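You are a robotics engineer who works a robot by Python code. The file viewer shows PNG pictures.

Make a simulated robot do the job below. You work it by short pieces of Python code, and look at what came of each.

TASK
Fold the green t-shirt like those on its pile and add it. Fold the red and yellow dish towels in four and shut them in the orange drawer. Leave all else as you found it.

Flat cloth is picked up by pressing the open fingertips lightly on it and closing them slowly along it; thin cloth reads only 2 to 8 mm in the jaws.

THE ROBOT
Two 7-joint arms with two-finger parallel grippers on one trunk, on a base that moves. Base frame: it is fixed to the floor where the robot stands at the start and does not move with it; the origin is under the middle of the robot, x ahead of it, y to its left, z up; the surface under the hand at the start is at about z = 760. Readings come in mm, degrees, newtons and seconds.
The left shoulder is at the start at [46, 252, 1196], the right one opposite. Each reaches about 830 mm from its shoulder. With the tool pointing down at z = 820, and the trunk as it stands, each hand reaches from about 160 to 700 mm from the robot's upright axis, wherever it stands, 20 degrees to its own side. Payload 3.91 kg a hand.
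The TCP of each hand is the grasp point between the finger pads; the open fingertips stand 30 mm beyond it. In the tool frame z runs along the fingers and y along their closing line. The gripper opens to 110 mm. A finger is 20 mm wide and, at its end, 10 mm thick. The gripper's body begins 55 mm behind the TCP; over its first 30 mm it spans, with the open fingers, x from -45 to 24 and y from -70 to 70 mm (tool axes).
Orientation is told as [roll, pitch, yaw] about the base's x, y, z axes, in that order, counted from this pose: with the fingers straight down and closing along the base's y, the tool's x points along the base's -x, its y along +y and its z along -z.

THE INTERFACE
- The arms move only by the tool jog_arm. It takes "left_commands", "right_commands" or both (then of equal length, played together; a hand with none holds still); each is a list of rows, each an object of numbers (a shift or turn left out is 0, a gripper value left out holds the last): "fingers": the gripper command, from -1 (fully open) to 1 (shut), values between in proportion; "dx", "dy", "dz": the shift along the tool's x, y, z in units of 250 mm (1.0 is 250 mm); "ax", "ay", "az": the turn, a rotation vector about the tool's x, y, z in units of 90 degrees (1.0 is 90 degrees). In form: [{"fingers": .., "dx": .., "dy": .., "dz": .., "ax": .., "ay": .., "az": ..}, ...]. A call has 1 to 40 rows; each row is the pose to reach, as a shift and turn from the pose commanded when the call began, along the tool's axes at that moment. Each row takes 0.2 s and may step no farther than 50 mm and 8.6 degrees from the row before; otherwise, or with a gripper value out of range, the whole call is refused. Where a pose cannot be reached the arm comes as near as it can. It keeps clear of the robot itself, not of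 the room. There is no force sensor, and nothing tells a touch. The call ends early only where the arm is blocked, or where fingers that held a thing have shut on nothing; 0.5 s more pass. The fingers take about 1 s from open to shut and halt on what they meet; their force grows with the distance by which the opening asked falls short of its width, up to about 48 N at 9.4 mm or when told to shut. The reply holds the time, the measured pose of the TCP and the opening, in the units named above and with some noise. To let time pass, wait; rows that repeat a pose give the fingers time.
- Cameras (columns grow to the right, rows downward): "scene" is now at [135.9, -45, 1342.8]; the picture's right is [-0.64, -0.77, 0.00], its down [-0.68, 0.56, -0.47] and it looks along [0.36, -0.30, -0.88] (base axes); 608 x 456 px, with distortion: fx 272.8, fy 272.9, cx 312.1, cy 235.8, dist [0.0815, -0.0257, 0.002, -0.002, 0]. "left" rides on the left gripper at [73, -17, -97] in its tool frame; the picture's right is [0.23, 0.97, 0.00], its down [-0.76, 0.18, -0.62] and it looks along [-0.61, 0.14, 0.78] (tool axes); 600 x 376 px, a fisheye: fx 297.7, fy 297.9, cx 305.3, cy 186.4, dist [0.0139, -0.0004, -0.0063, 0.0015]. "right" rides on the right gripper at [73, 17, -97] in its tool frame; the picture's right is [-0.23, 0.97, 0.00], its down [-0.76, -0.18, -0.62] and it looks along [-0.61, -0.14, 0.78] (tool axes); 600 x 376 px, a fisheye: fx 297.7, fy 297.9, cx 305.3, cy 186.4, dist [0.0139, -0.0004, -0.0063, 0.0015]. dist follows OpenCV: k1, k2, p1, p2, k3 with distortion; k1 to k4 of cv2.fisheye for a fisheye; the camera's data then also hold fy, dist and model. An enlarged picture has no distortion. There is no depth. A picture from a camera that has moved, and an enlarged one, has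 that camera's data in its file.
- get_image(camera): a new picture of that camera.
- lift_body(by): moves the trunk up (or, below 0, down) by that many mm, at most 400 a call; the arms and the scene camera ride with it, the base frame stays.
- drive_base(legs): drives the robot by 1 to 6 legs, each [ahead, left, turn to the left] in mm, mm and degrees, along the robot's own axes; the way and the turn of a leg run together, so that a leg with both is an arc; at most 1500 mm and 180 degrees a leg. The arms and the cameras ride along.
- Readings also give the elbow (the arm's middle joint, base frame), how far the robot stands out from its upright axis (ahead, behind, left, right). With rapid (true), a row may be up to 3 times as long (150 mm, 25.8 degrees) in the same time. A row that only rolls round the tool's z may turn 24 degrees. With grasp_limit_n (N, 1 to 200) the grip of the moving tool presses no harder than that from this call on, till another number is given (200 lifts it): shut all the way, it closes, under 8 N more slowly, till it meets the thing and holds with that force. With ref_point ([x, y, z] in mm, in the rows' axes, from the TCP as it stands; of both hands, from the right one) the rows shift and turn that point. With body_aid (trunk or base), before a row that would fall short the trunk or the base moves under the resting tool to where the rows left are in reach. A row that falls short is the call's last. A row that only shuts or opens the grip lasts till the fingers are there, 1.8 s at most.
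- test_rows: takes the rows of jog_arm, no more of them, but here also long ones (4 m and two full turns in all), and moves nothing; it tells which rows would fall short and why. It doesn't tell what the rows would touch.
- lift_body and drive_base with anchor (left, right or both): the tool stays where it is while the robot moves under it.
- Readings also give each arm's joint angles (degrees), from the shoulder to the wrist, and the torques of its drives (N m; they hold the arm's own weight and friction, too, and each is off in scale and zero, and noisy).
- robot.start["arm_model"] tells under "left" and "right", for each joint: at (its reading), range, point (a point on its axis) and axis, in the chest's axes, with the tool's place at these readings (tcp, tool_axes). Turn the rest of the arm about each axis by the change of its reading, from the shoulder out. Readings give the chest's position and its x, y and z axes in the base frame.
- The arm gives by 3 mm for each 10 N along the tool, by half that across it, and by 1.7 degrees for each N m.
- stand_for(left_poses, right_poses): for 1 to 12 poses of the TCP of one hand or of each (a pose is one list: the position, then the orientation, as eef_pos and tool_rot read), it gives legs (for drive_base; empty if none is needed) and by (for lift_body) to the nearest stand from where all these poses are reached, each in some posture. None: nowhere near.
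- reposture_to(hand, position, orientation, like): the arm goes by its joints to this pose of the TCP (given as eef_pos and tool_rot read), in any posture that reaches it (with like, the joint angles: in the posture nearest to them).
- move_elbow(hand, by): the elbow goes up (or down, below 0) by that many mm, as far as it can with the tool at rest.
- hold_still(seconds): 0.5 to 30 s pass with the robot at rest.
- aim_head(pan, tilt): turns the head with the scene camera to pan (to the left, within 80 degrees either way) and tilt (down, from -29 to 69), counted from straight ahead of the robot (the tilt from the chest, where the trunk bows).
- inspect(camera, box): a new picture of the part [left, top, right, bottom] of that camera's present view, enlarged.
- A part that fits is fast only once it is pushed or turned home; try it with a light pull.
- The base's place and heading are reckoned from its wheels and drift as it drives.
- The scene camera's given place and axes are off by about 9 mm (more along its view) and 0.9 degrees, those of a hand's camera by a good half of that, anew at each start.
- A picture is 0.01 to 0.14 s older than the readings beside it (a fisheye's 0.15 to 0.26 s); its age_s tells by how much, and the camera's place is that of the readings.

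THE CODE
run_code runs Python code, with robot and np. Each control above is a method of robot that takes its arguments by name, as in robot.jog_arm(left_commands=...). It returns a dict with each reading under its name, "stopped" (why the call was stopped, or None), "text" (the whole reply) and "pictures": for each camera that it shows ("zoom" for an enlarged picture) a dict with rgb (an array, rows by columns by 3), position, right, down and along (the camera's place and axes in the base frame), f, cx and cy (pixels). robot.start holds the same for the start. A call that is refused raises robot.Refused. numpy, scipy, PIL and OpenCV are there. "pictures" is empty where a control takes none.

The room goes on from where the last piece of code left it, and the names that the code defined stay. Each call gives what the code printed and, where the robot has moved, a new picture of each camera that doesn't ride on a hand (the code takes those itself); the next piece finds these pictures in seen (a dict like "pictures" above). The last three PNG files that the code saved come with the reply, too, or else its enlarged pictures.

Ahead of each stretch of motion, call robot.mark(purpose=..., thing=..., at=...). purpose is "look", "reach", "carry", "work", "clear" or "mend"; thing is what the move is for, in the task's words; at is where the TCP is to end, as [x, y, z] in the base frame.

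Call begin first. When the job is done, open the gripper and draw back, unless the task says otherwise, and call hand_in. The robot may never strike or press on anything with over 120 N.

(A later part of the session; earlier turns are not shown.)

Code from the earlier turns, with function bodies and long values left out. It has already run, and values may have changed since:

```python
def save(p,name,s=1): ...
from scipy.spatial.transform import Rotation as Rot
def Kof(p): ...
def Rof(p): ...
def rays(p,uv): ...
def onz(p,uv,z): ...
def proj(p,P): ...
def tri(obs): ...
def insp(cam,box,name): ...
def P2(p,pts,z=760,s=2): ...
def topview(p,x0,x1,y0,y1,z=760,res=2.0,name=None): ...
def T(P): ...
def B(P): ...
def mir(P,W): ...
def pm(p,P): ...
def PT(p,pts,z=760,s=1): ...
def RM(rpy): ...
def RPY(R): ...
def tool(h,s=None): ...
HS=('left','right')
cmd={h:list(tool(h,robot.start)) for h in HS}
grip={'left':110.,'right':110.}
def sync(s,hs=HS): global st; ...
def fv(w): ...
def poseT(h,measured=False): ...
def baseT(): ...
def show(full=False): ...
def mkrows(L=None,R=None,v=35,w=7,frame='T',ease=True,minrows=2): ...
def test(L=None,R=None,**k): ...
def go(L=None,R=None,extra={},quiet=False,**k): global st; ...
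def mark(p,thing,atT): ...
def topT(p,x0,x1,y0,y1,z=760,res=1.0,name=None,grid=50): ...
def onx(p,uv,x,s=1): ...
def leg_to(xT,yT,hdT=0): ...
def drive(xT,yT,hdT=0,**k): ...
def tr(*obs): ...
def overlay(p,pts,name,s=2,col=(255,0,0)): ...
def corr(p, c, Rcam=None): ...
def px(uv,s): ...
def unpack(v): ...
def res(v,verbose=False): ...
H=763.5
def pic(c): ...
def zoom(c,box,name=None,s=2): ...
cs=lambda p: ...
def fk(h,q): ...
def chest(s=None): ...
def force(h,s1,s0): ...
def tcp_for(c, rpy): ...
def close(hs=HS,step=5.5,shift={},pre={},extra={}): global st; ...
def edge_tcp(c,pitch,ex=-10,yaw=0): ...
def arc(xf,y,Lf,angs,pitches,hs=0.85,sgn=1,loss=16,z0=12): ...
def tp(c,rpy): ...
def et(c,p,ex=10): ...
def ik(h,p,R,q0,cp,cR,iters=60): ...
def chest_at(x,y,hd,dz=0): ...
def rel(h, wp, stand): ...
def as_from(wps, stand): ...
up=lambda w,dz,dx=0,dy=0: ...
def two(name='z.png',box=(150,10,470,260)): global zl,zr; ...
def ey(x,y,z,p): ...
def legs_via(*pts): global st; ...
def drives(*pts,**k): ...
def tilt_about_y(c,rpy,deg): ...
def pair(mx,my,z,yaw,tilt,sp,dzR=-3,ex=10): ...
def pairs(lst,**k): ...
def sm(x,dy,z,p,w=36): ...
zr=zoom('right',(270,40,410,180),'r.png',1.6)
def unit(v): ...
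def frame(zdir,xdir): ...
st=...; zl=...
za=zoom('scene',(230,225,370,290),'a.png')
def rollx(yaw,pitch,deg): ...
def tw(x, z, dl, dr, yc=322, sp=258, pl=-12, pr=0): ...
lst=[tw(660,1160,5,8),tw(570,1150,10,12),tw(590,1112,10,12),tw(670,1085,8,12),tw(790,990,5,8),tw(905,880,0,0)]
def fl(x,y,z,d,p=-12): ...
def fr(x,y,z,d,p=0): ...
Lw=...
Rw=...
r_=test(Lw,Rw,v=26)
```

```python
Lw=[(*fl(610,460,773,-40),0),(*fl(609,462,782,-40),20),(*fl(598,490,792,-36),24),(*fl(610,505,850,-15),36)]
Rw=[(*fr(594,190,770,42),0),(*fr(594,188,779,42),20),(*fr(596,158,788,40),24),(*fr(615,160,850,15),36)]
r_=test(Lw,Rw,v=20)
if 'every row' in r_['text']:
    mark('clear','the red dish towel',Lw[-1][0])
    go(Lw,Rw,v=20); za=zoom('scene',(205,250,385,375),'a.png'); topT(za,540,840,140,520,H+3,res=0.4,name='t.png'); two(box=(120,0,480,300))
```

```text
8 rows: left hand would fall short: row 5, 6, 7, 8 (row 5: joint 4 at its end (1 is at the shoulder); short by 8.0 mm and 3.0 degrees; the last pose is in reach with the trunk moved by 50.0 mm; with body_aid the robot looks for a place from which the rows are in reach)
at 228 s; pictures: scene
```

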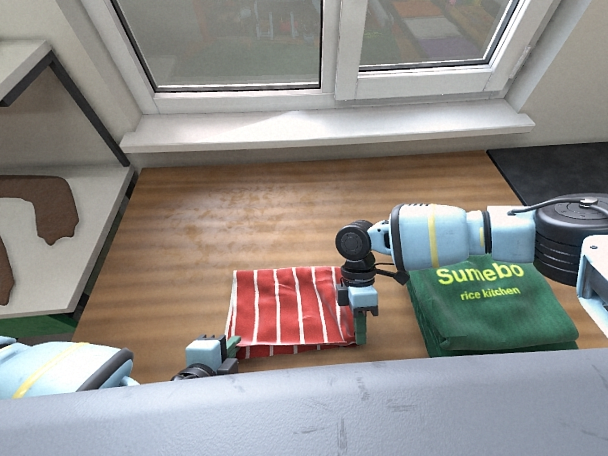

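```python
Lw=[(*fl(610,460,773,-38),0),(*fl(609,462,781,-34),20),(*fl(603,492,788,-22),24),(*fl(630,505,850,0),36)]
r_=test(Lw,Rw,v=20)
if 'every row' in r_['text']:
    mark('clear','the red dish towel',Lw[-1][0])
    go(Lw,Rw,v=20); za=zoom('scene',(205,250,385,375),'a.png'); topT(za,540,840,140,520,H+3,res=0.4,name='t.png'); two(box=(120,0,480,300))
```

```text
9 rows: every row is in reach
l T [629.7 511.4 879.5] [ -0.1 -11.9 -90.1] err [-0.3  0.2  0.2] w 34.9 elb [ 554.5  819.7 1196.1]
r T [623.4 160.1 878.9] [14.8  0.1 89.9] err [ 0.7  0.1 -0.1] w 34.7 elb [ 614.9 -129.9 1150.2]
base (array([293.9, 309.9]), np.float64(-0.10000000000000142)) chest [ 323.3  308.7 1201. ] clock 230.0 stopped None
at 230 s; pictures: scene, a.png, t.png, z.png
```

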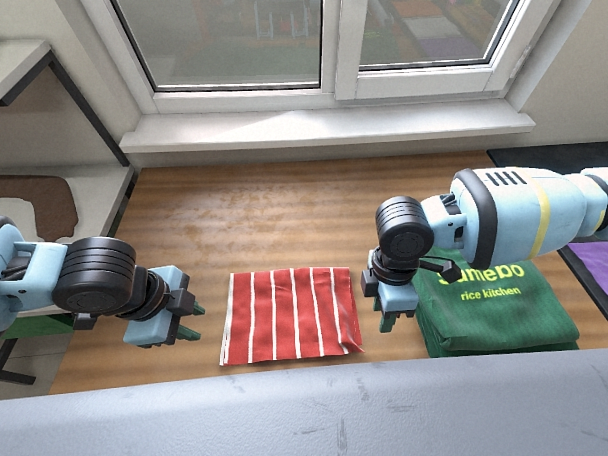

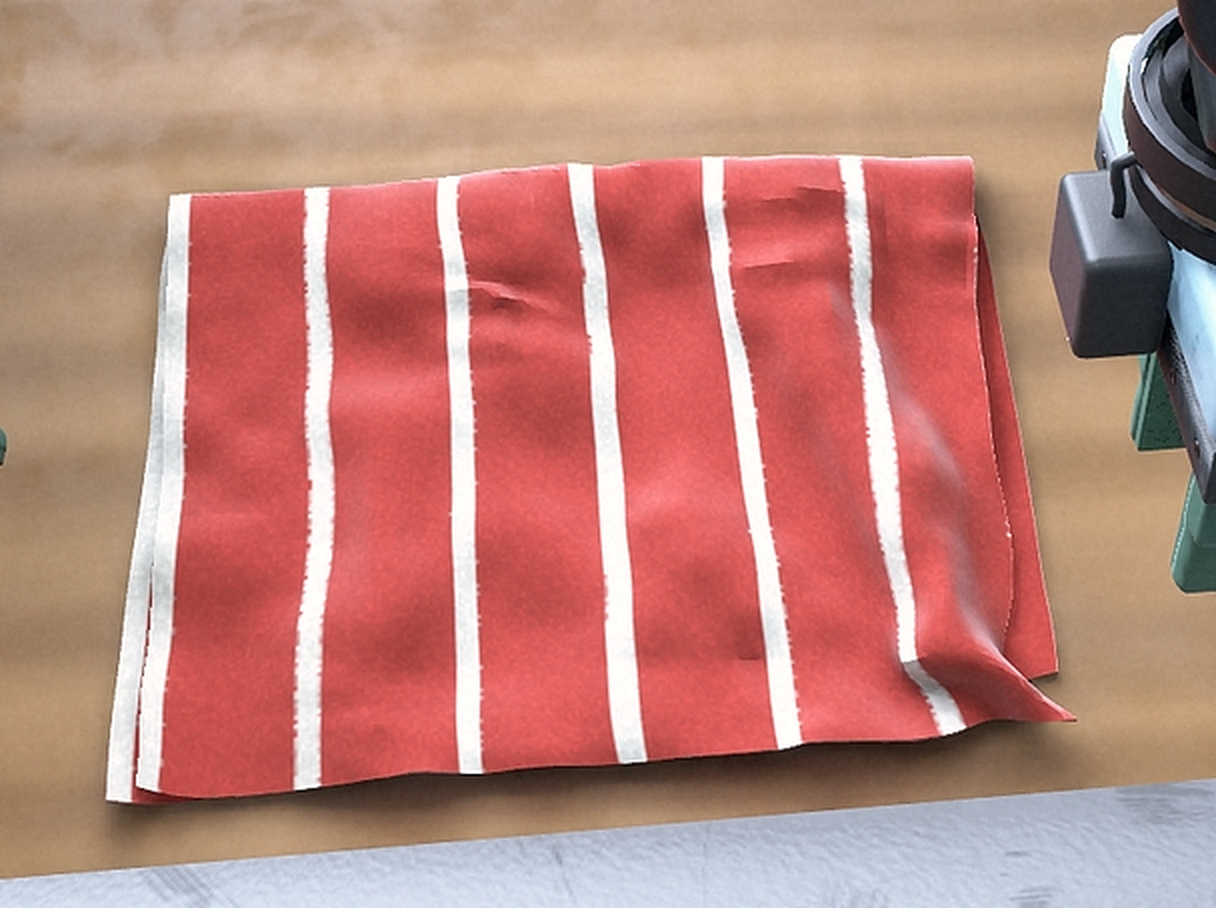

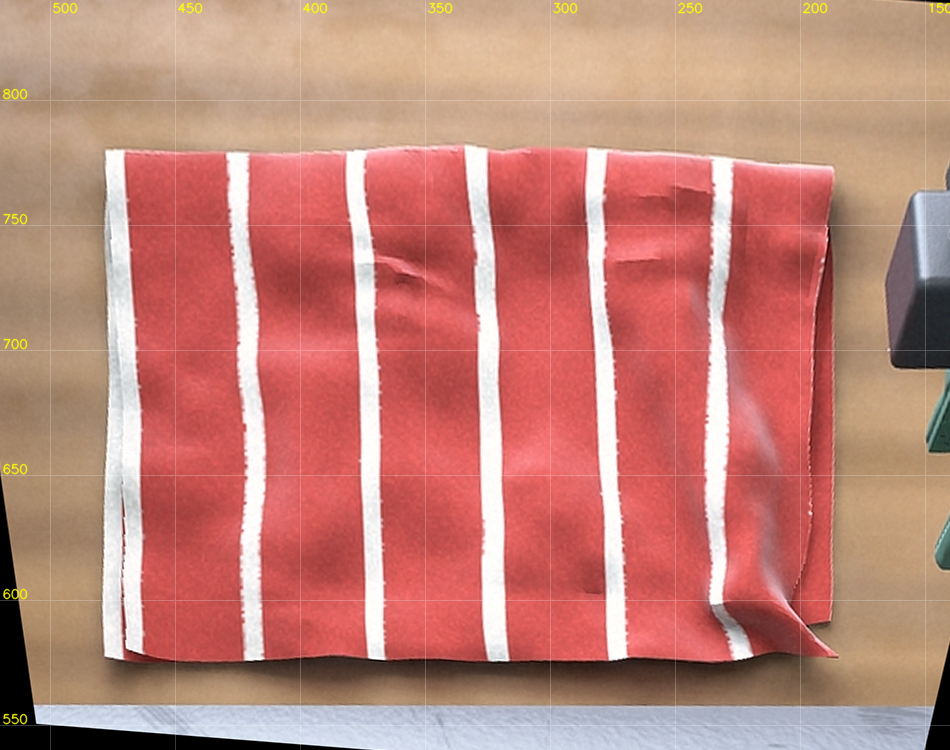

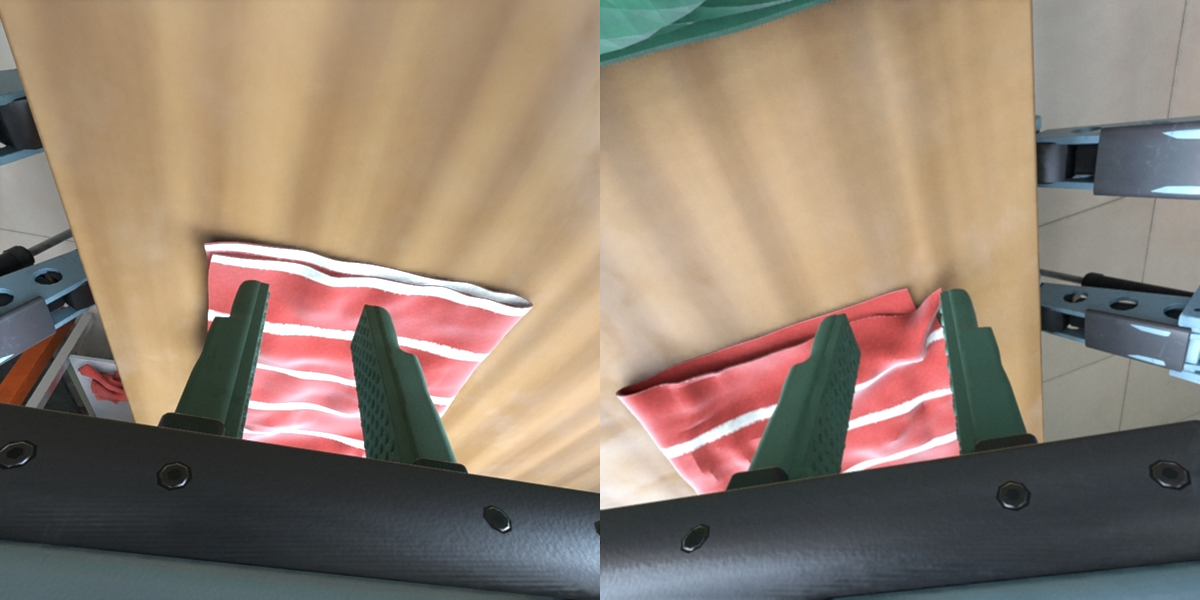

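```python
for tl in (-35,-28,-20):
    gL=tp([760,466,765],[0,-38,-90]); gR=tp([600,462,762],[0,tl,-90])
    print(tl,end=' '); test([up(gL,70,20,20),up(gL,14),gL],[([600,320,880],[0,-10,0]),up(gR,14),gR],v=45,w=8)
for tl in (-35,-28,-20):
    gR=tp([600,462,762],[0,-tl,90])
    print('yaw90',tl,end=' '); test([up(gL,70,20,20),up(gL,14),gL],[([600,360,880],[0,15,90]),up(gR,14),gR],v=45,w=8)
```

```text
-35 25 rows: right hand would fall short: row 19, 20, 21, 22, 23, 24, 25 (row 19: the arm would meet the robot's body; short by 9.0 mm and 4.0 degrees; no clear posture reaches the last pose from here; it does with the base 141.0 mm ahead and 141.0 to the left; with body_aid the robot looks for a place from which the rows are in reach)
-28 25 rows: right hand would fall short: row 20, 21, 22, 23, 24, 25 (row 20: the arm would meet the robot's body; short by 12.0 mm and 6.0 degrees; no clear posture reaches the last pose from here; it does with the base 0.0 mm ahead and 100.0 to the left and the trunk moved by -150.0; with body_aid the robot looks for a place from which the rows are in reach)
-20 25 rows: right hand would fall short: row 21, 22, 23, 24, 25 (row 21: the arm would meet the robot's body; short by 7.0 mm and 4.0 degrees; no clear posture reaches the last pose from here; it does with the base 71.0 mm ahead and 71.0 to the left; it does with the tool turned by [28.0, -12.0, 0.0] degrees about the base axes; with body_aid the robot looks for a place from which the rows are in reach)
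yaw90 -35 10 rows: right hand would fall short: row 7, 8, 9, 10 (row 7: the arm would meet the robot's body; short by 10.0 mm and 1.0 degrees; no clear posture reaches the last pose from here; it does with the base 141.0 mm ahead and 141.0 to the left; with body_aid the robot looks for a place from which the rows are in reach)
yaw90 -28 10 rows: right hand would fall short: row 8, 9, 10 (row 8: the arm would meet the robot's body; short by 47.0 mm and 4.0 degrees; no clear posture reaches the last pose from here; it does with the base 0.0 mm ahead and 100.0 to the left and the trunk moved by -150.0; with body_aid the robot looks for a place from which the rows are in reach)
yaw90 -20 10 rows: right hand would fall short: row 8, 9, 10 (row 8: the arm would meet the robot's body; short by 35.0 mm and 1.0 degrees; no clear posture reaches the last pose from here; it does with the base 71.0 mm ahead and 71.0 to the left; it does with the tool turned by [28.0, -12.0, 0.0] degrees about the base axes; with body_aid the robot looks for a place from which the rows are in reach)
at 230 s; pictures: scene
```

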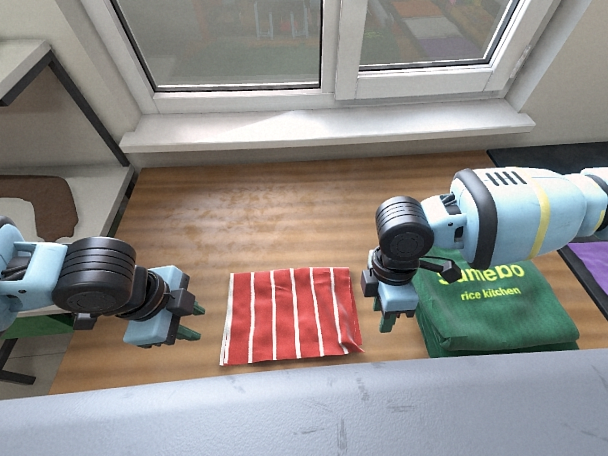

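```python
gL=tp([760,466,765],[0,-36,-90]); gR=tp([600,462,762],[0,-36,-90])
S1_=(280,495,-10); S2_=(280,228,-10)
up1=[(450,800,-32),(405,855,-18),(345,880,-3)]; dn=[(290,860,14),(240,815,32),(212,776,46)]
Lw=[(*up(gL,80,0,10),36),up(gL,14),gL]+[ey(760,y,z,p) for y,z,p in up1]
Rw=[(*up(gR,80,0,10),36),up(gR,14),gR]+[ey(600,y,z-3,p) for y,z,p in up1]
r0=[([640,250,900],[0,-10,0])]; l0=[([700,480,890],[0,-25,-85])]
test(l0+as_from(Lw,S1_),r0+as_from(Rw,S1_),v=45,w=8)
test(l0+as_from(Lw[-1:],S1_)+as_from(Lw[-1:]+[ey(760,y,z,p) for y,z,p in dn],S2_),r0+as_from(Rw[-1:],S1_)+as_from(Rw[-1:]+[ey(600,y,z-3,p) for y,z,p in dn],S2_),v=45,w=8)
print(as_from(Lw,S1_)[0][0],as_from(Rw,S1_)[0][0])
```

```text
31 rows: right hand would fall short: row 23, 24, 25, 26, 27, 28, 29, 30 (row 23: joint 6, 7 at its end (1 is at the shoulder); short by 6.0 mm and 7.0 degrees; another posture of the arm reaches the last pose; with body_aid the robot looks for a place from which the rows are in reach)
47 rows: right hand would fall short: row 29, 30, 31, 32, 33 (row 29: joint 6, 7 at its end (1 is at the shoulder); short by 37.0 mm and 0.0 degrees; another posture of the arm reaches the last pose; with body_aid the robot looks for a place from which the rows are in reach)
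[768.3 383.1 875.1] [611.4 351.7 872.1]
at 230 s; pictures: scene
```

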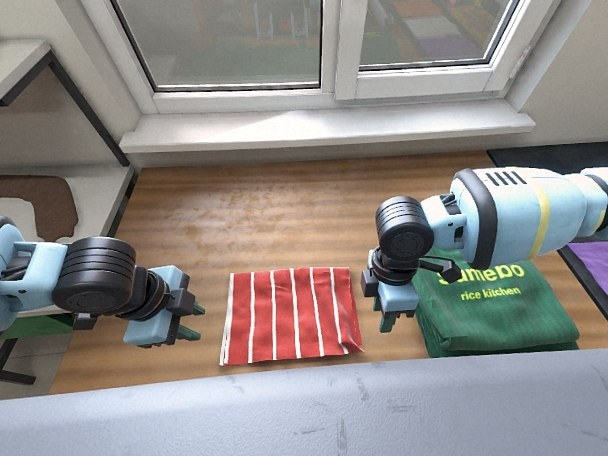

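```python
for hd,y1,y2,tr_ in ((-25,535,305,-28),(-30,560,325,-28),(-25,535,305,-20)):
    gR=tp([600,462,762],[0,tr_,-90])
    S1_=(280,y1,hd); S2_=(280,y2,hd)
    upL=[(450,800,-32),(405,855,-18),(335,880,2)]; upR=[(448,800,tr_+4),(405,855,-12),(335,880,2)]; dn=[(285,858,17),(240,815,33),(212,776,46)]
    Lw=[(*up(gL,80,0,10),36),up(gL,14),gL]+[ey(760,y,z,p) for y,z,p in upL]
    Rw=[(*up(gR,80,0,10),36),up(gR,14),gR]+[ey(600,y,z-3,p) for y,z,p in upR]
    r0=[([640,250,900],[0,-10,10])]; l0=[([700,490,890],[0,-25,-78])]
    print(hd)
    test(l0+as_from(Lw,S1_),r0+as_from(Rw,S1_),v=45,w=8)
    test(l0+as_from(Lw[-1:],S1_)+as_from(Lw[-1:]+[ey(760,y,z,p) for y,z,p in dn],S2_),r0+as_from(Rw[-1:],S1_)+as_from(Rw[-1:]+[ey(600,y,z-3,p) for y,z,p in dn],S2_),v=45,w=8)
```

```text
-25
31 rows: every row is in reach
43 rows: every row is in reach
-30
30 rows: every row is in reach
43 rows: every row is in reach
-25
30 rows: every row is in reach
43 rows: every row is in reach
at 230 s; pictures: scene
```

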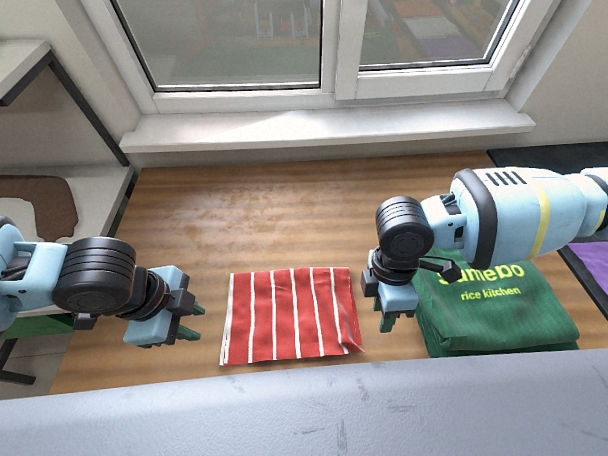

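```python
S1_=(280,535,-25); S2_=(280,305,-25); gR=tp([600,462,762],[0,-28,-90])
Lw=l0+as_from([(*up(gL,70,0,10),36)],S1_); Rw=r0+as_from([(*up(gR,70,0,10),36)],S1_)
mark('reach','the red dish towel',gL[0])
go(Lw,Rw,v=45,w=8.2); drive(*S1_)
zl=zoom('left',(170,0,450,60));zr=zoom('right',(170,0,450,60)); save(np.hstack([zl['rgb'],zr['rgb']]),'z.png',1)
a1=topT(zl,680,840,380,540,H+2,res=0.3,grid=20);a2=topT(zr,520,680,380,540,H+2,res=0.3,grid=20); save(np.hstack([a1,a2]),'t.png')
```

```text
l T [749.5 467.4 865.2] [  0.  -35.8 -65. ] err [-0.6  0.3  0.1] w 34.9 elb [ 563.8  808.2 1154.9]
r T [608.4 392.6 862.7] [ -0.2 -28.  -64.8] err [-0.   0.3 -0.5] w 34.7 elb [ 633.1  175.8 1085. ]
base (array([293.9, 309.9]), np.float64(-0.10000000000000142)) chest [ 323.   308.6 1201.5] clock 234.7 stopped None
l T [761.9 486.  865.3] [  0.  -35.9 -90.1] err [0. 0. 0.] w 34.9 elb [ 737.2  873.1 1155. ]
r T [602.8 476.9 862.7] [ -0.3 -28.  -89.9] err [0. 0. 0.] w 34.7 elb [ 532.8  270.7 1085. ]
base (array([279.1, 532.8]), np.float64(-25.099999999999998)) chest [ 307.9  522.2 1201.4] clock 237.1 stopped None
at 237 s; pictures: scene, z.png, t.png
```

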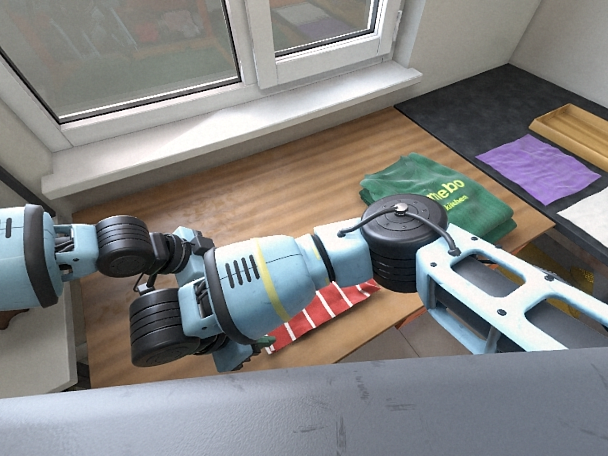

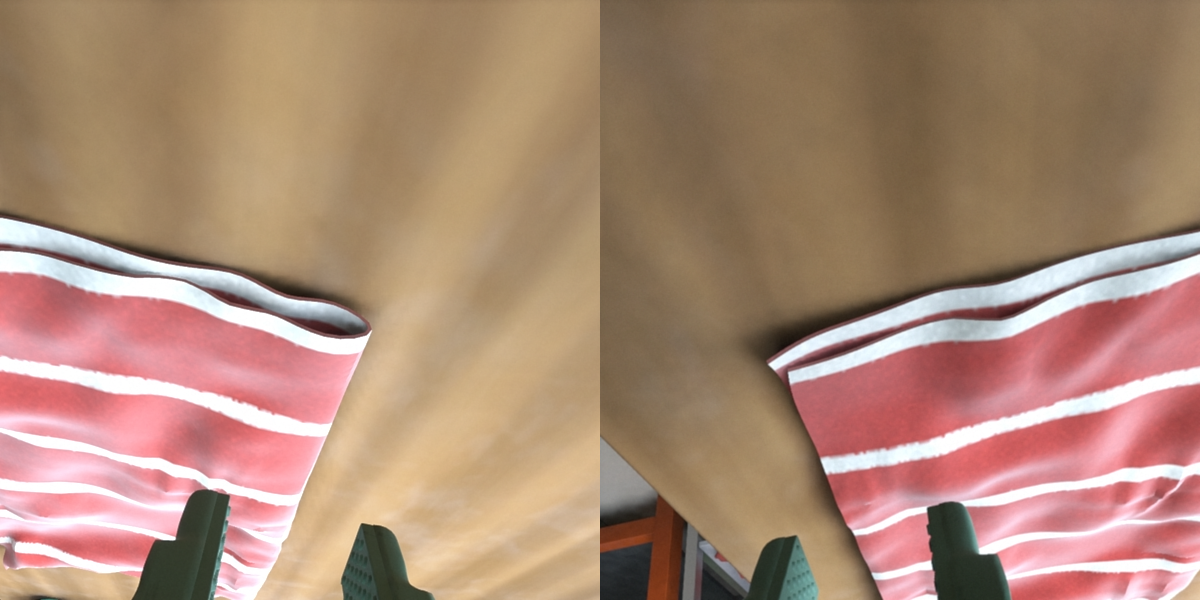

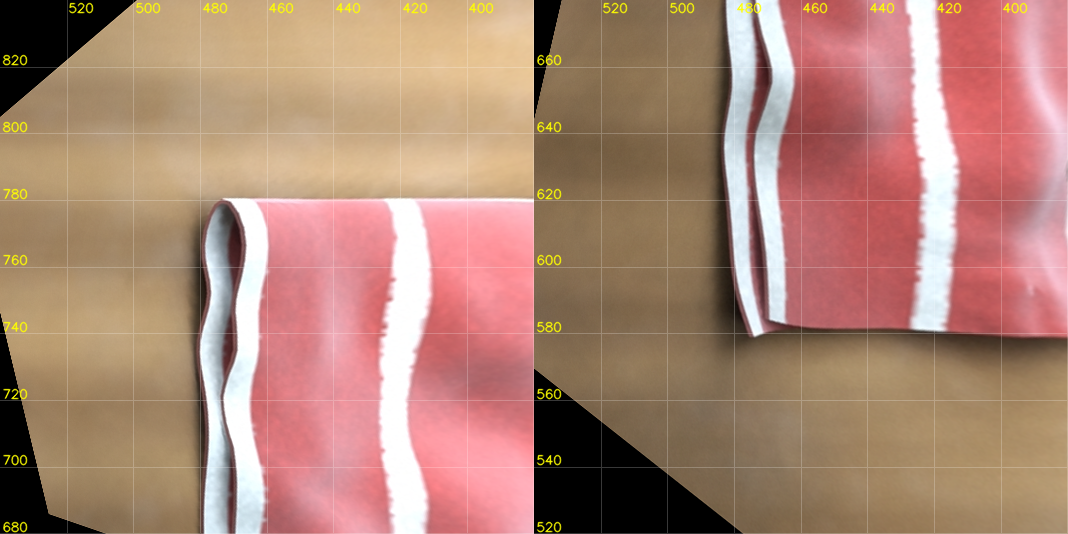

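```python
gL=tp([759,467,763.5],[0,-36,-90]); gR=tp([603,465,760.5],[0,-28,-90])
s0=go([(*up(gL,14),35)],[(*up(gR,14),35)],v=30)
mark('work','the red dish towel',gL[0])
s1=go([gL],[gR],v=6,ease=False); print({h:force(h,s1,s0) for h in HS}); two()
```

```text
l T [758.3 476.2 807.9] [  0.1 -35.8 -90.1] err [-0.7 -0.3  0.3] w 34.9 elb [ 738.8  850.9 1120. ]
r T [603.2 470.4 805.5] [ -0.3 -28.  -89.8] err [ 0.2  0.2 -0.2] w 34.7 elb [ 521.9  273.5 1056.9]
base (array([279. , 532.4]), np.float64(-25.000000000000004)) chest [ 308.   521.1 1201.5] clock 238.9 stopped None
l T [758.4 476.1 796.5] [  0.1 -36.  -90.1] err [-0.6 -0.5  2.9] w 34.7 elb [ 738.7  849.  1112.9]
r T [602.2 471.1 793.4] [ -0.1 -28.1 -89.8] err [-0.8  0.8  1.7] w 34.7 elb [ 521.3  277.9 1055. ]
base (array([279. , 532.4]), np.float64(-25.000000000000004)) chest [ 307.6  521.4 1201.1] clock 239.8 stopped None
{'left': array([-0.1,  2.2,  7.6]), 'right': array([ 0.4, -0.5,  2.7])}
at 240 s; pictures: scene, z.png
```

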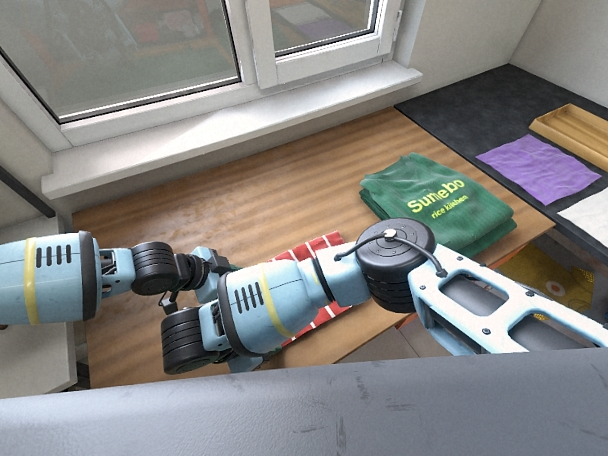

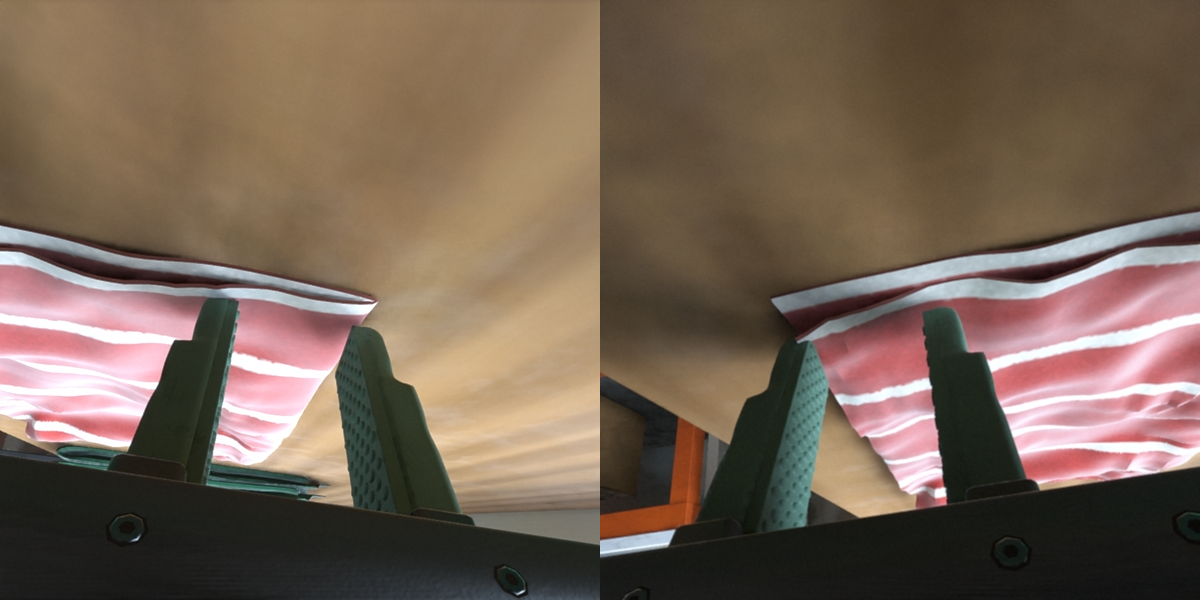

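```python
s2=close(step=7,shift={'left':[-5.5,0,1],'right':[5.5,0,-1]}); two('z2.png')
upL=[(450,800,-32),(405,850,-18),(335,868,2)]; upR=[(448,800,-24),(405,850,-12),(335,868,2)]
Lw=[ey(754,y,z,p) for y,z,p in upL];Rw=[ey(608,y,z-3,p) for y,z,p in upR]
if min(st['left_grip_width'],st['right_grip_width'])>1.2:
    mark('work','the red dish towel',[754,200,805])
    go(Lw,Rw,v=26); two()
```

```text
l T [753.1 475.7 796. ] [ -0.1 -36.3 -90.1] err [-0.4 -0.9  1.4] w 0.0 elb [ 737.   850.3 1111.1]
r T [608.2 471.3 793. ] [  0.  -28.2 -89.9] err [-0.3  1.1  2.3] w 2.2 elb [ 521.3  280.  1055. ]
base (array([279. , 532.4]), np.float64(-25.000000000000004)) chest [ 307.9  521.3 1201. ] clock 241.1 stopped None
at 241 s; pictures: scene, z2.png
```

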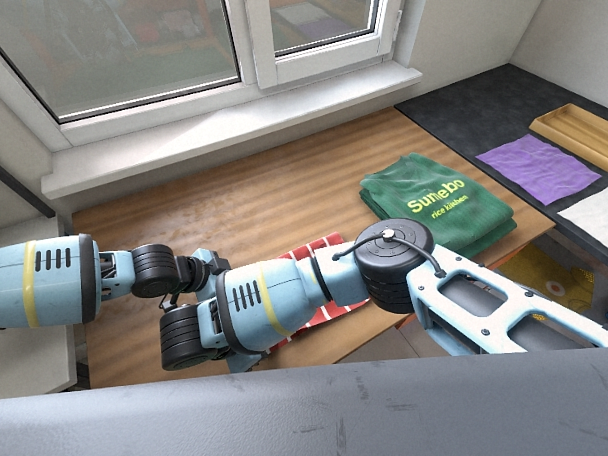

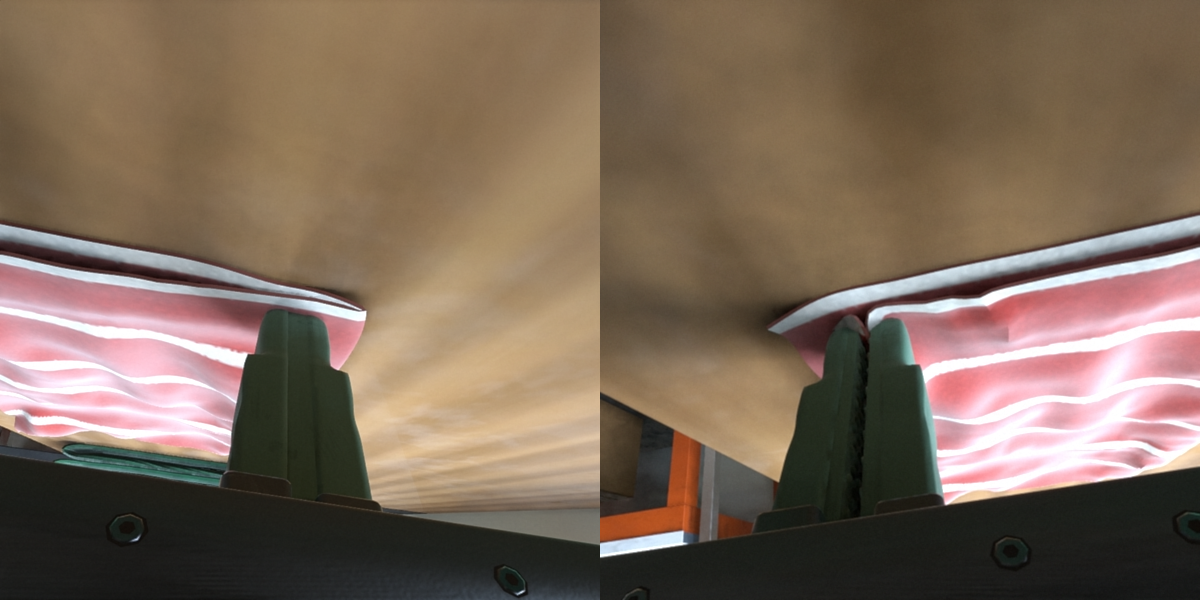

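```python
gL=tilt_about_y([763,464,763.0],[0,-36,-90],2); gR=tilt_about_y([599,463,759.8],[0,-28,-90],-2)
pl,rl=poseT('left');pr,rr=poseT('right')
mark('mend','the red dish towel',gL[0])
s0=go([(pl+[0,0,7],rl,0),(*up(gL,14),53)],[(pr+[0,0,7],rr,0),(*up(gR,14),53)],v=6); two('z2.png')
s1=go([gL],[gR],v=6,ease=False); print({h:force(h,s1,s0) for h in HS}); two()
```

```text
l T [764.  472.4 807.5] [ -2.  -35.8 -88.8] err [-0.1 -1.1  0.4] w 53.4 elb [ 743.3  842.9 1125.9]
r T [597.7 468.5 805.6] [  2.5 -28.  -91. ] err [-0.2  0.2  0.6] w 53.4 elb [ 522.6  269.5 1058.8]
base (array([279. , 532.4]), np.float64(-25.000000000000004)) chest [ 308.1  521.4 1201.3] clock 242.7 stopped None
l T [763.9 472.7 795.4] [ -2.6 -35.9 -88.5] err [-0.2 -0.9  2.3] w 53.4 elb [ 742.4  839.6 1120. ]
r T [597.4 468.3 792.3] [  2.6 -28.1 -91.1] err [-0.6  0.   1.3] w 53.4 elb [ 519.3  272.4 1051.9]
base (array([279. , 532.4]), np.float64(-25.000000000000004)) chest [ 307.8  521.5 1201.5] clock 243.9 stopped None
{'left': array([ 0.1, -0.6,  2.4]), 'right': array([ 0.2, -0.7,  2.8])}
at 244 s; pictures: scene, z2.png, z.png
```

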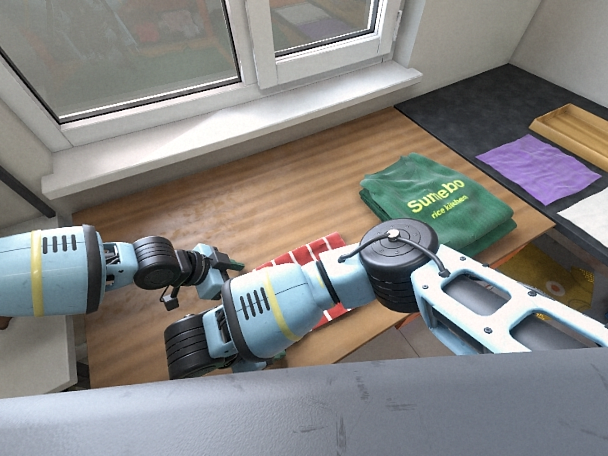

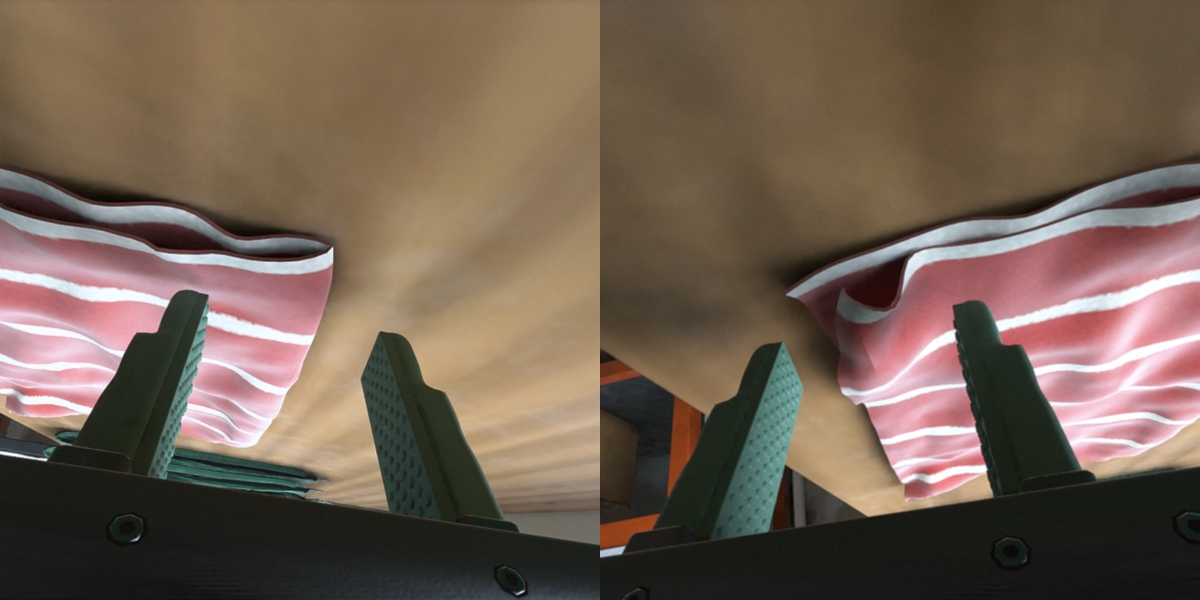

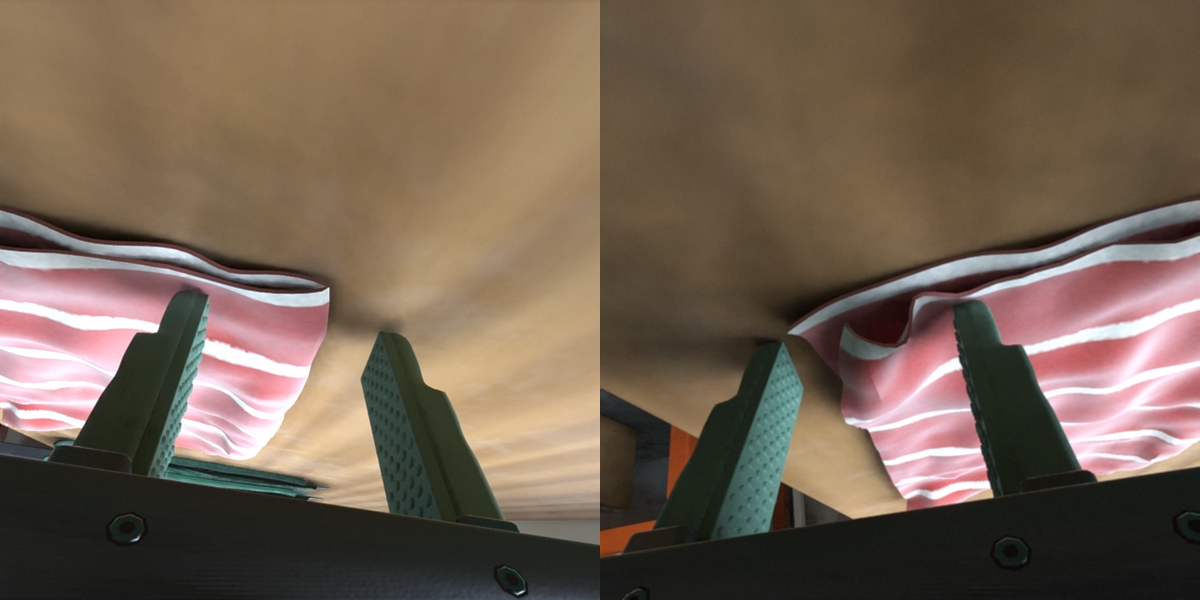

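```python
s2=close(step=5.5,shift={'left':[-18,0,0],'right':[17,0,0]},pre={'left':[0,0,-1.0],'right':[0,0,-1.5]}); print({h:force(h,s2,s0) for h in HS}); two()
```

```text
l T [746.5 472.  795.6] [ -2.1 -36.4 -88.9] err [ 0.4 -1.5  3.5] w 2.9 elb [ 738.9  845.7 1112.1]
r T [613.9 469.4 792.8] [  2.2 -27.9 -91.2] err [-1.   1.1  3.3] w 3.2 elb [ 520.4  277.3 1053.9]
base (array([279. , 532.4]), np.float64(-25.000000000000004)) chest [ 307.3  521.5 1201.4] clock 246.9 stopped None
{'left': array([1.2, 0.4, 6.8]), 'right': array([-2.4, -1.2,  9.5])}
at 247 s; pictures: scene, z.png
```

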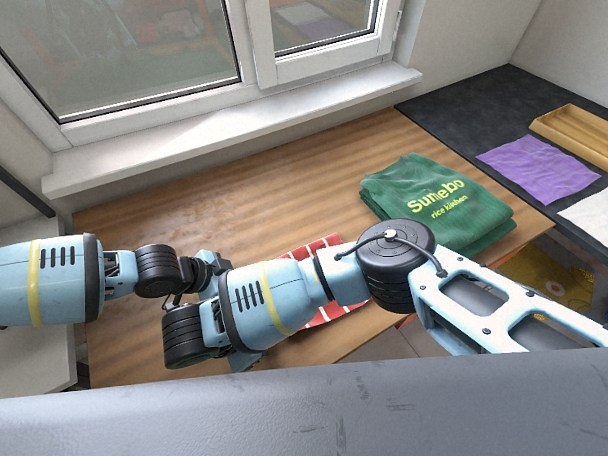

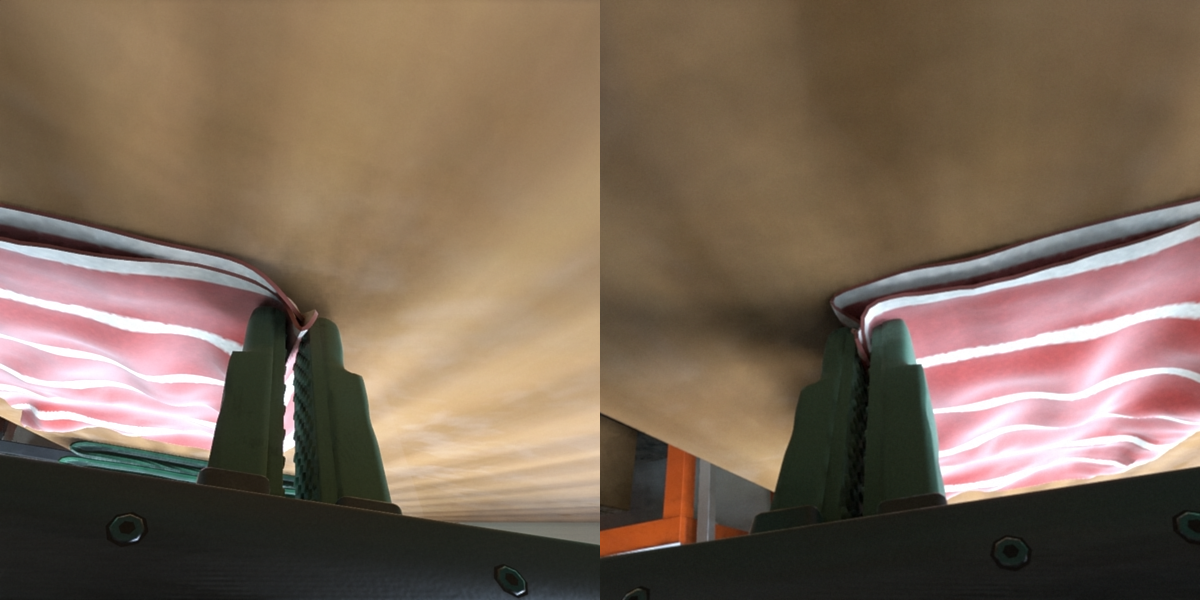

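```python
show(True)
print(cmd, grip)
```

```text
l T [746.5 472.  795.6] [ -2.1 -36.4 -88.9] err [ 0.4 -1.5  3.5] w 2.9 elb [ 738.9  845.7 1112.1]
   q [93.6, 47.2, -113.6, 106.2, 65.5, -23.6, 4.1] tau [11.87, 1.24, 6.76, 2.07, -0.03, -0.09, 0.06]
r T [613.9 469.4 792.8] [  2.2 -27.9 -91.2] err [-1.   1.1  3.3] w 3.2 elb [ 520.4  277.3 1053.9]
   q [85.3, -16.6, -110.0, 79.3, 60.6, -101.4, 168.9] tau [10.81, -4.09, 5.3, 1.69, -0.44, 0.69, 0.09]
base (array([279. , 532.4]), np.float64(-25.000000000000004)) chest [ 307.3  521.5 1201.4] clock 246.9 stopped None
{'left': [array([871. , 149. , 792.1]), array([[ 0.3,  0.9, -0.3],
       [ 0.8, -0.4, -0.5],
       [-0.6, -0. , -0.8]])], 'right': [array([748. , 194.7, 789.5]), array([[ 0.4,  0.9, -0.2],
       [ 0.8, -0.4, -0.4],
       [-0.5,  0. , -0.9]])]} {'left': 0.0, 'right': 0.0}
at 247 s; pictures: none, as the robot has not moved
```

```python
p=pic('scene'); topT(p,480,900,100,620,z=768,res=0.7,name='a.png'); two('z.png')
upL=[(450,800,-32),(405,850,-18),(335,868,2)]; upR=[(448,800,-24),(405,850,-12),(335,868,2)]
L=[(*ey(746.5,y,z,p_),0) for y,z,p_ in upL]; R=[(*ey(614,y,z-3,p_),0) for y,z,p_ in upR]
print(test(L,R,v=26))
```

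```text
9 rows: every row is in reach
{'stopped': None, 'text': 'every row is in reach', 'every row is in reach': '', 'pictures': {}}
at 247 s; pictures: scene, a.png, z.png
```

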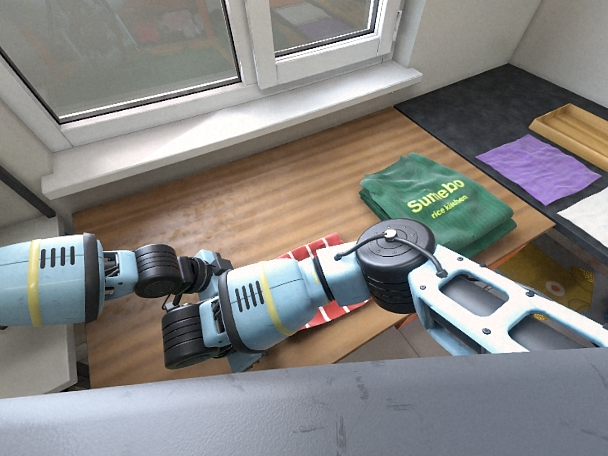

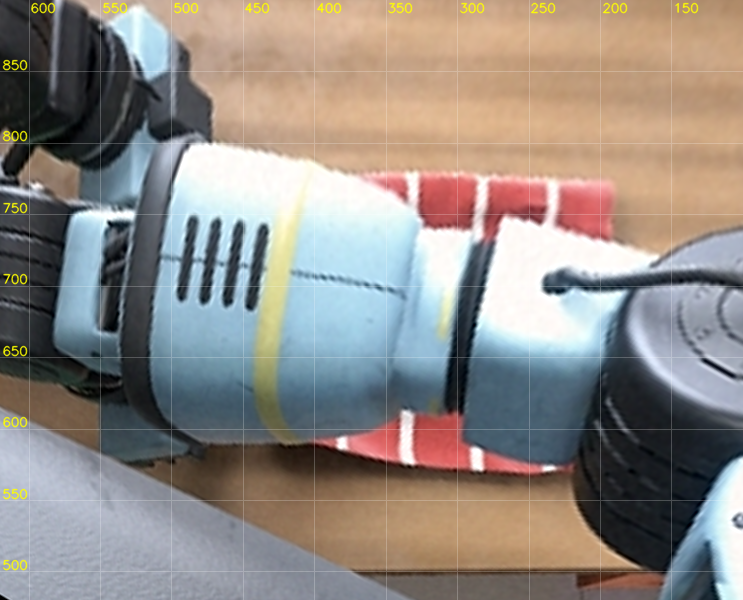

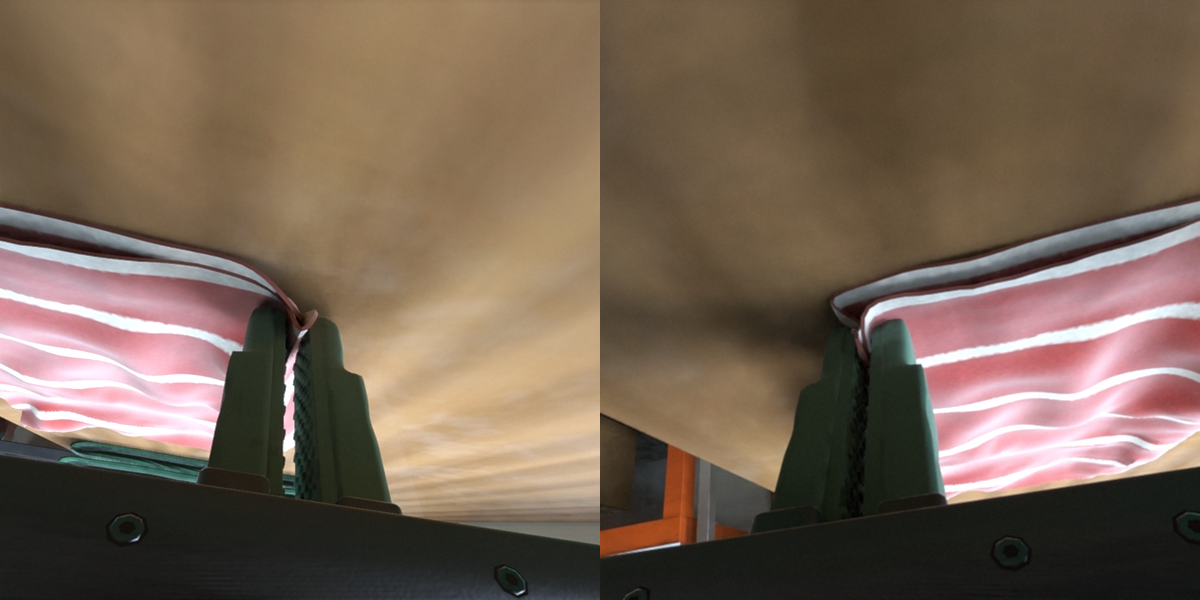

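```python
mark('work','red dish towel',L[-1][0])
go(L,R,v=26)
two('z.png',(60,0,540,376))
```

```text
l T [746.  343.2 897.8] [  0.    2.1 -89.8] err [-0.5 -0.8 -0.5] w 2.7 elb [ 747.1  629.1 1185.1]
r T [613.9 344.1 896.2] [  0.    1.9 -89.9] err [-0.1  0.1  0.9] w 3.0 elb [ 454.9   73.1 1093.1]
base (array([279. , 532.4]), np.float64(-25.000000000000004)) chest [ 308.1  521.2 1201.1] clock 249.4 stopped None
at 249 s; pictures: scene, z.png
```

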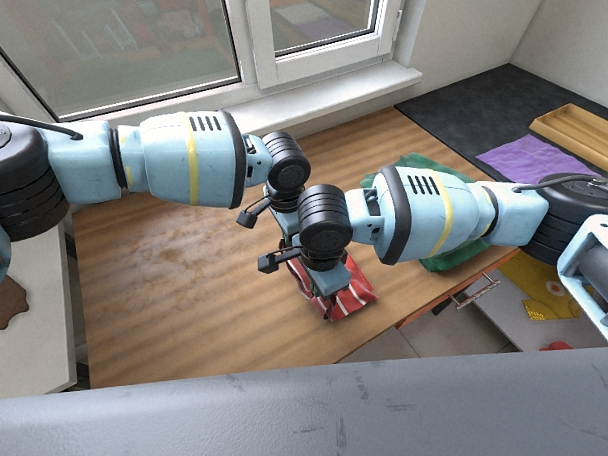

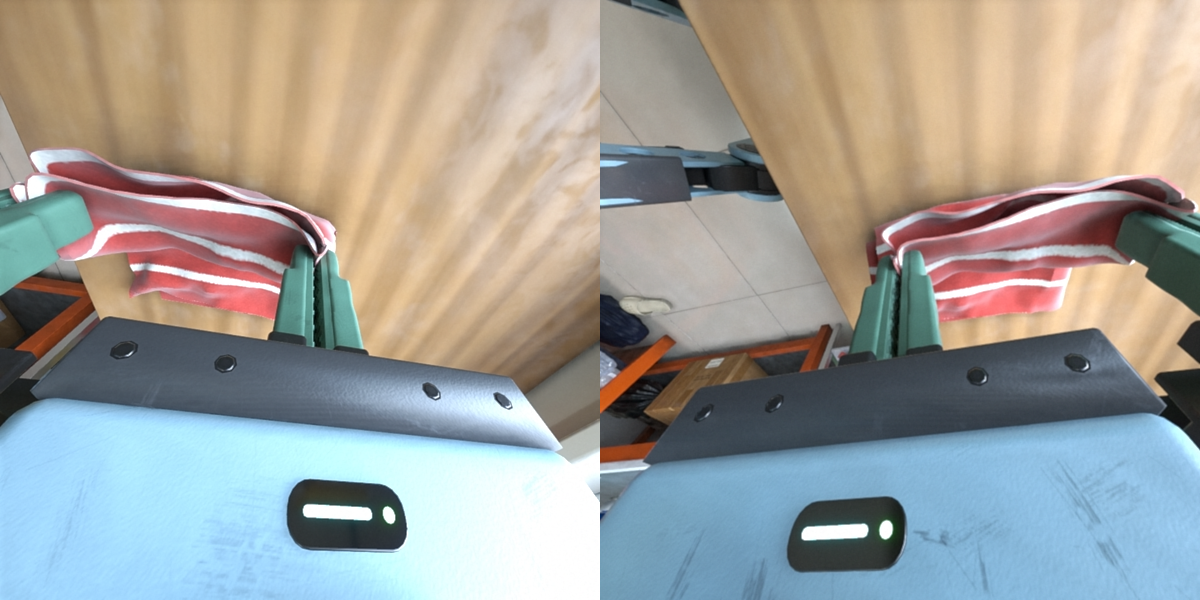

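```python
z=zoom('scene',(250,210,400,340),'a.png',1)
print(PT(zl,[(135,293),(275,318)],766)); print(PT(zr,[(315,320),(465,312)],766))
```

```text
[[564.5 204.1 766. ]
 [732.9 201.2 766. ]]
[[595.  212.5 766. ]
 [781.4 184.8 766. ]]
at 249 s; pictures: a.png
```

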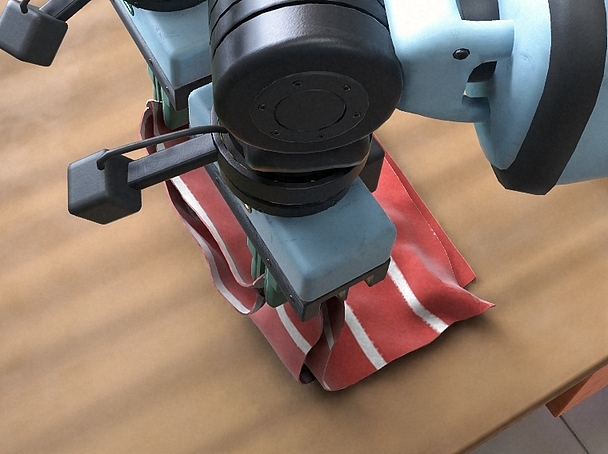

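```python
dn=[(285,845,17),(240,808,33),(210,778,44)]
L=[(*ey(x,y,z,p_),0) for x,(y,z,p_) in zip((752,756,757),dn)]; R=[(*ey(x,y,z-3,p_),0) for x,(y,z,p_) in zip((608,604,603),dn)]
test(L,R,v=26)
for h,W in (('left',L),('right',R)): print(h,[np.round(w[0]) for w in W])
p=pic('scene'); topT(p,480,900,100,620,z=768,res=0.7,name='a.png')
```

```text
9 rows: left hand would fall short: row 4, 5, 6, 7, 8, 9 (row 4: the arm would meet the robot's body; short by 7.0 mm and 2.0 degrees; no clear posture reaches the last pose from here; it does with the base 0.0 mm ahead and -200.0 to the left and the trunk moved by -300.0; with body_aid the robot looks for a place from which the rows are in reach)
left [array([752., 286., 877.]), array([756., 232., 839.]), array([757., 196., 807.])]
right [array([608., 286., 874.]), array([604., 232., 836.]), array([603., 196., 804.])]
at 249 s; pictures: scene, a.png
```

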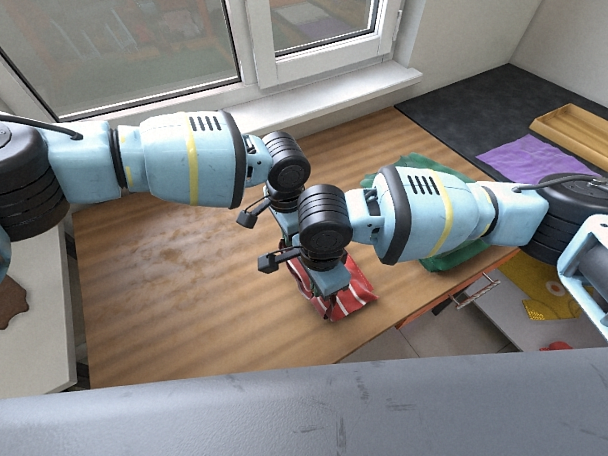

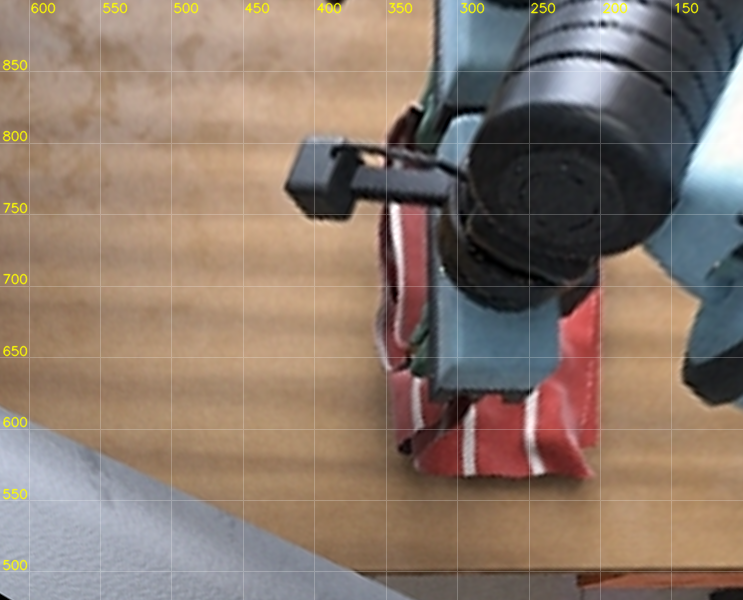

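```python
mark('work','red dish towel',L[-1][0])
drive(280,305,-25,anchor='both')
test(L,R,v=26)
two('z.png',(60,0,540,376))
p=pic('scene'); topT(p,480,900,50,520,z=768,res=0.7,name='a.png')
```

```text
l T [745.  345.9 897.8] [ -0.1   2.1 -90. ] err [0. 0. 0.] w 2.7 elb [ 747.7  622.7 1210. ]
r T [613.8 346.2 895.6] [  0.    2.  -89.9] err [0. 0. 0.] w 3.0 elb [ 530.5   43.2 1078. ]
base (array([278.9, 306.9]), np.float64(-25.000000000000004)) chest [ 307.8  294.9 1201.3] clock 254.6 stopped None
9 rows: every row is in reach
at 255 s; pictures: scene, z.png, a.png
```

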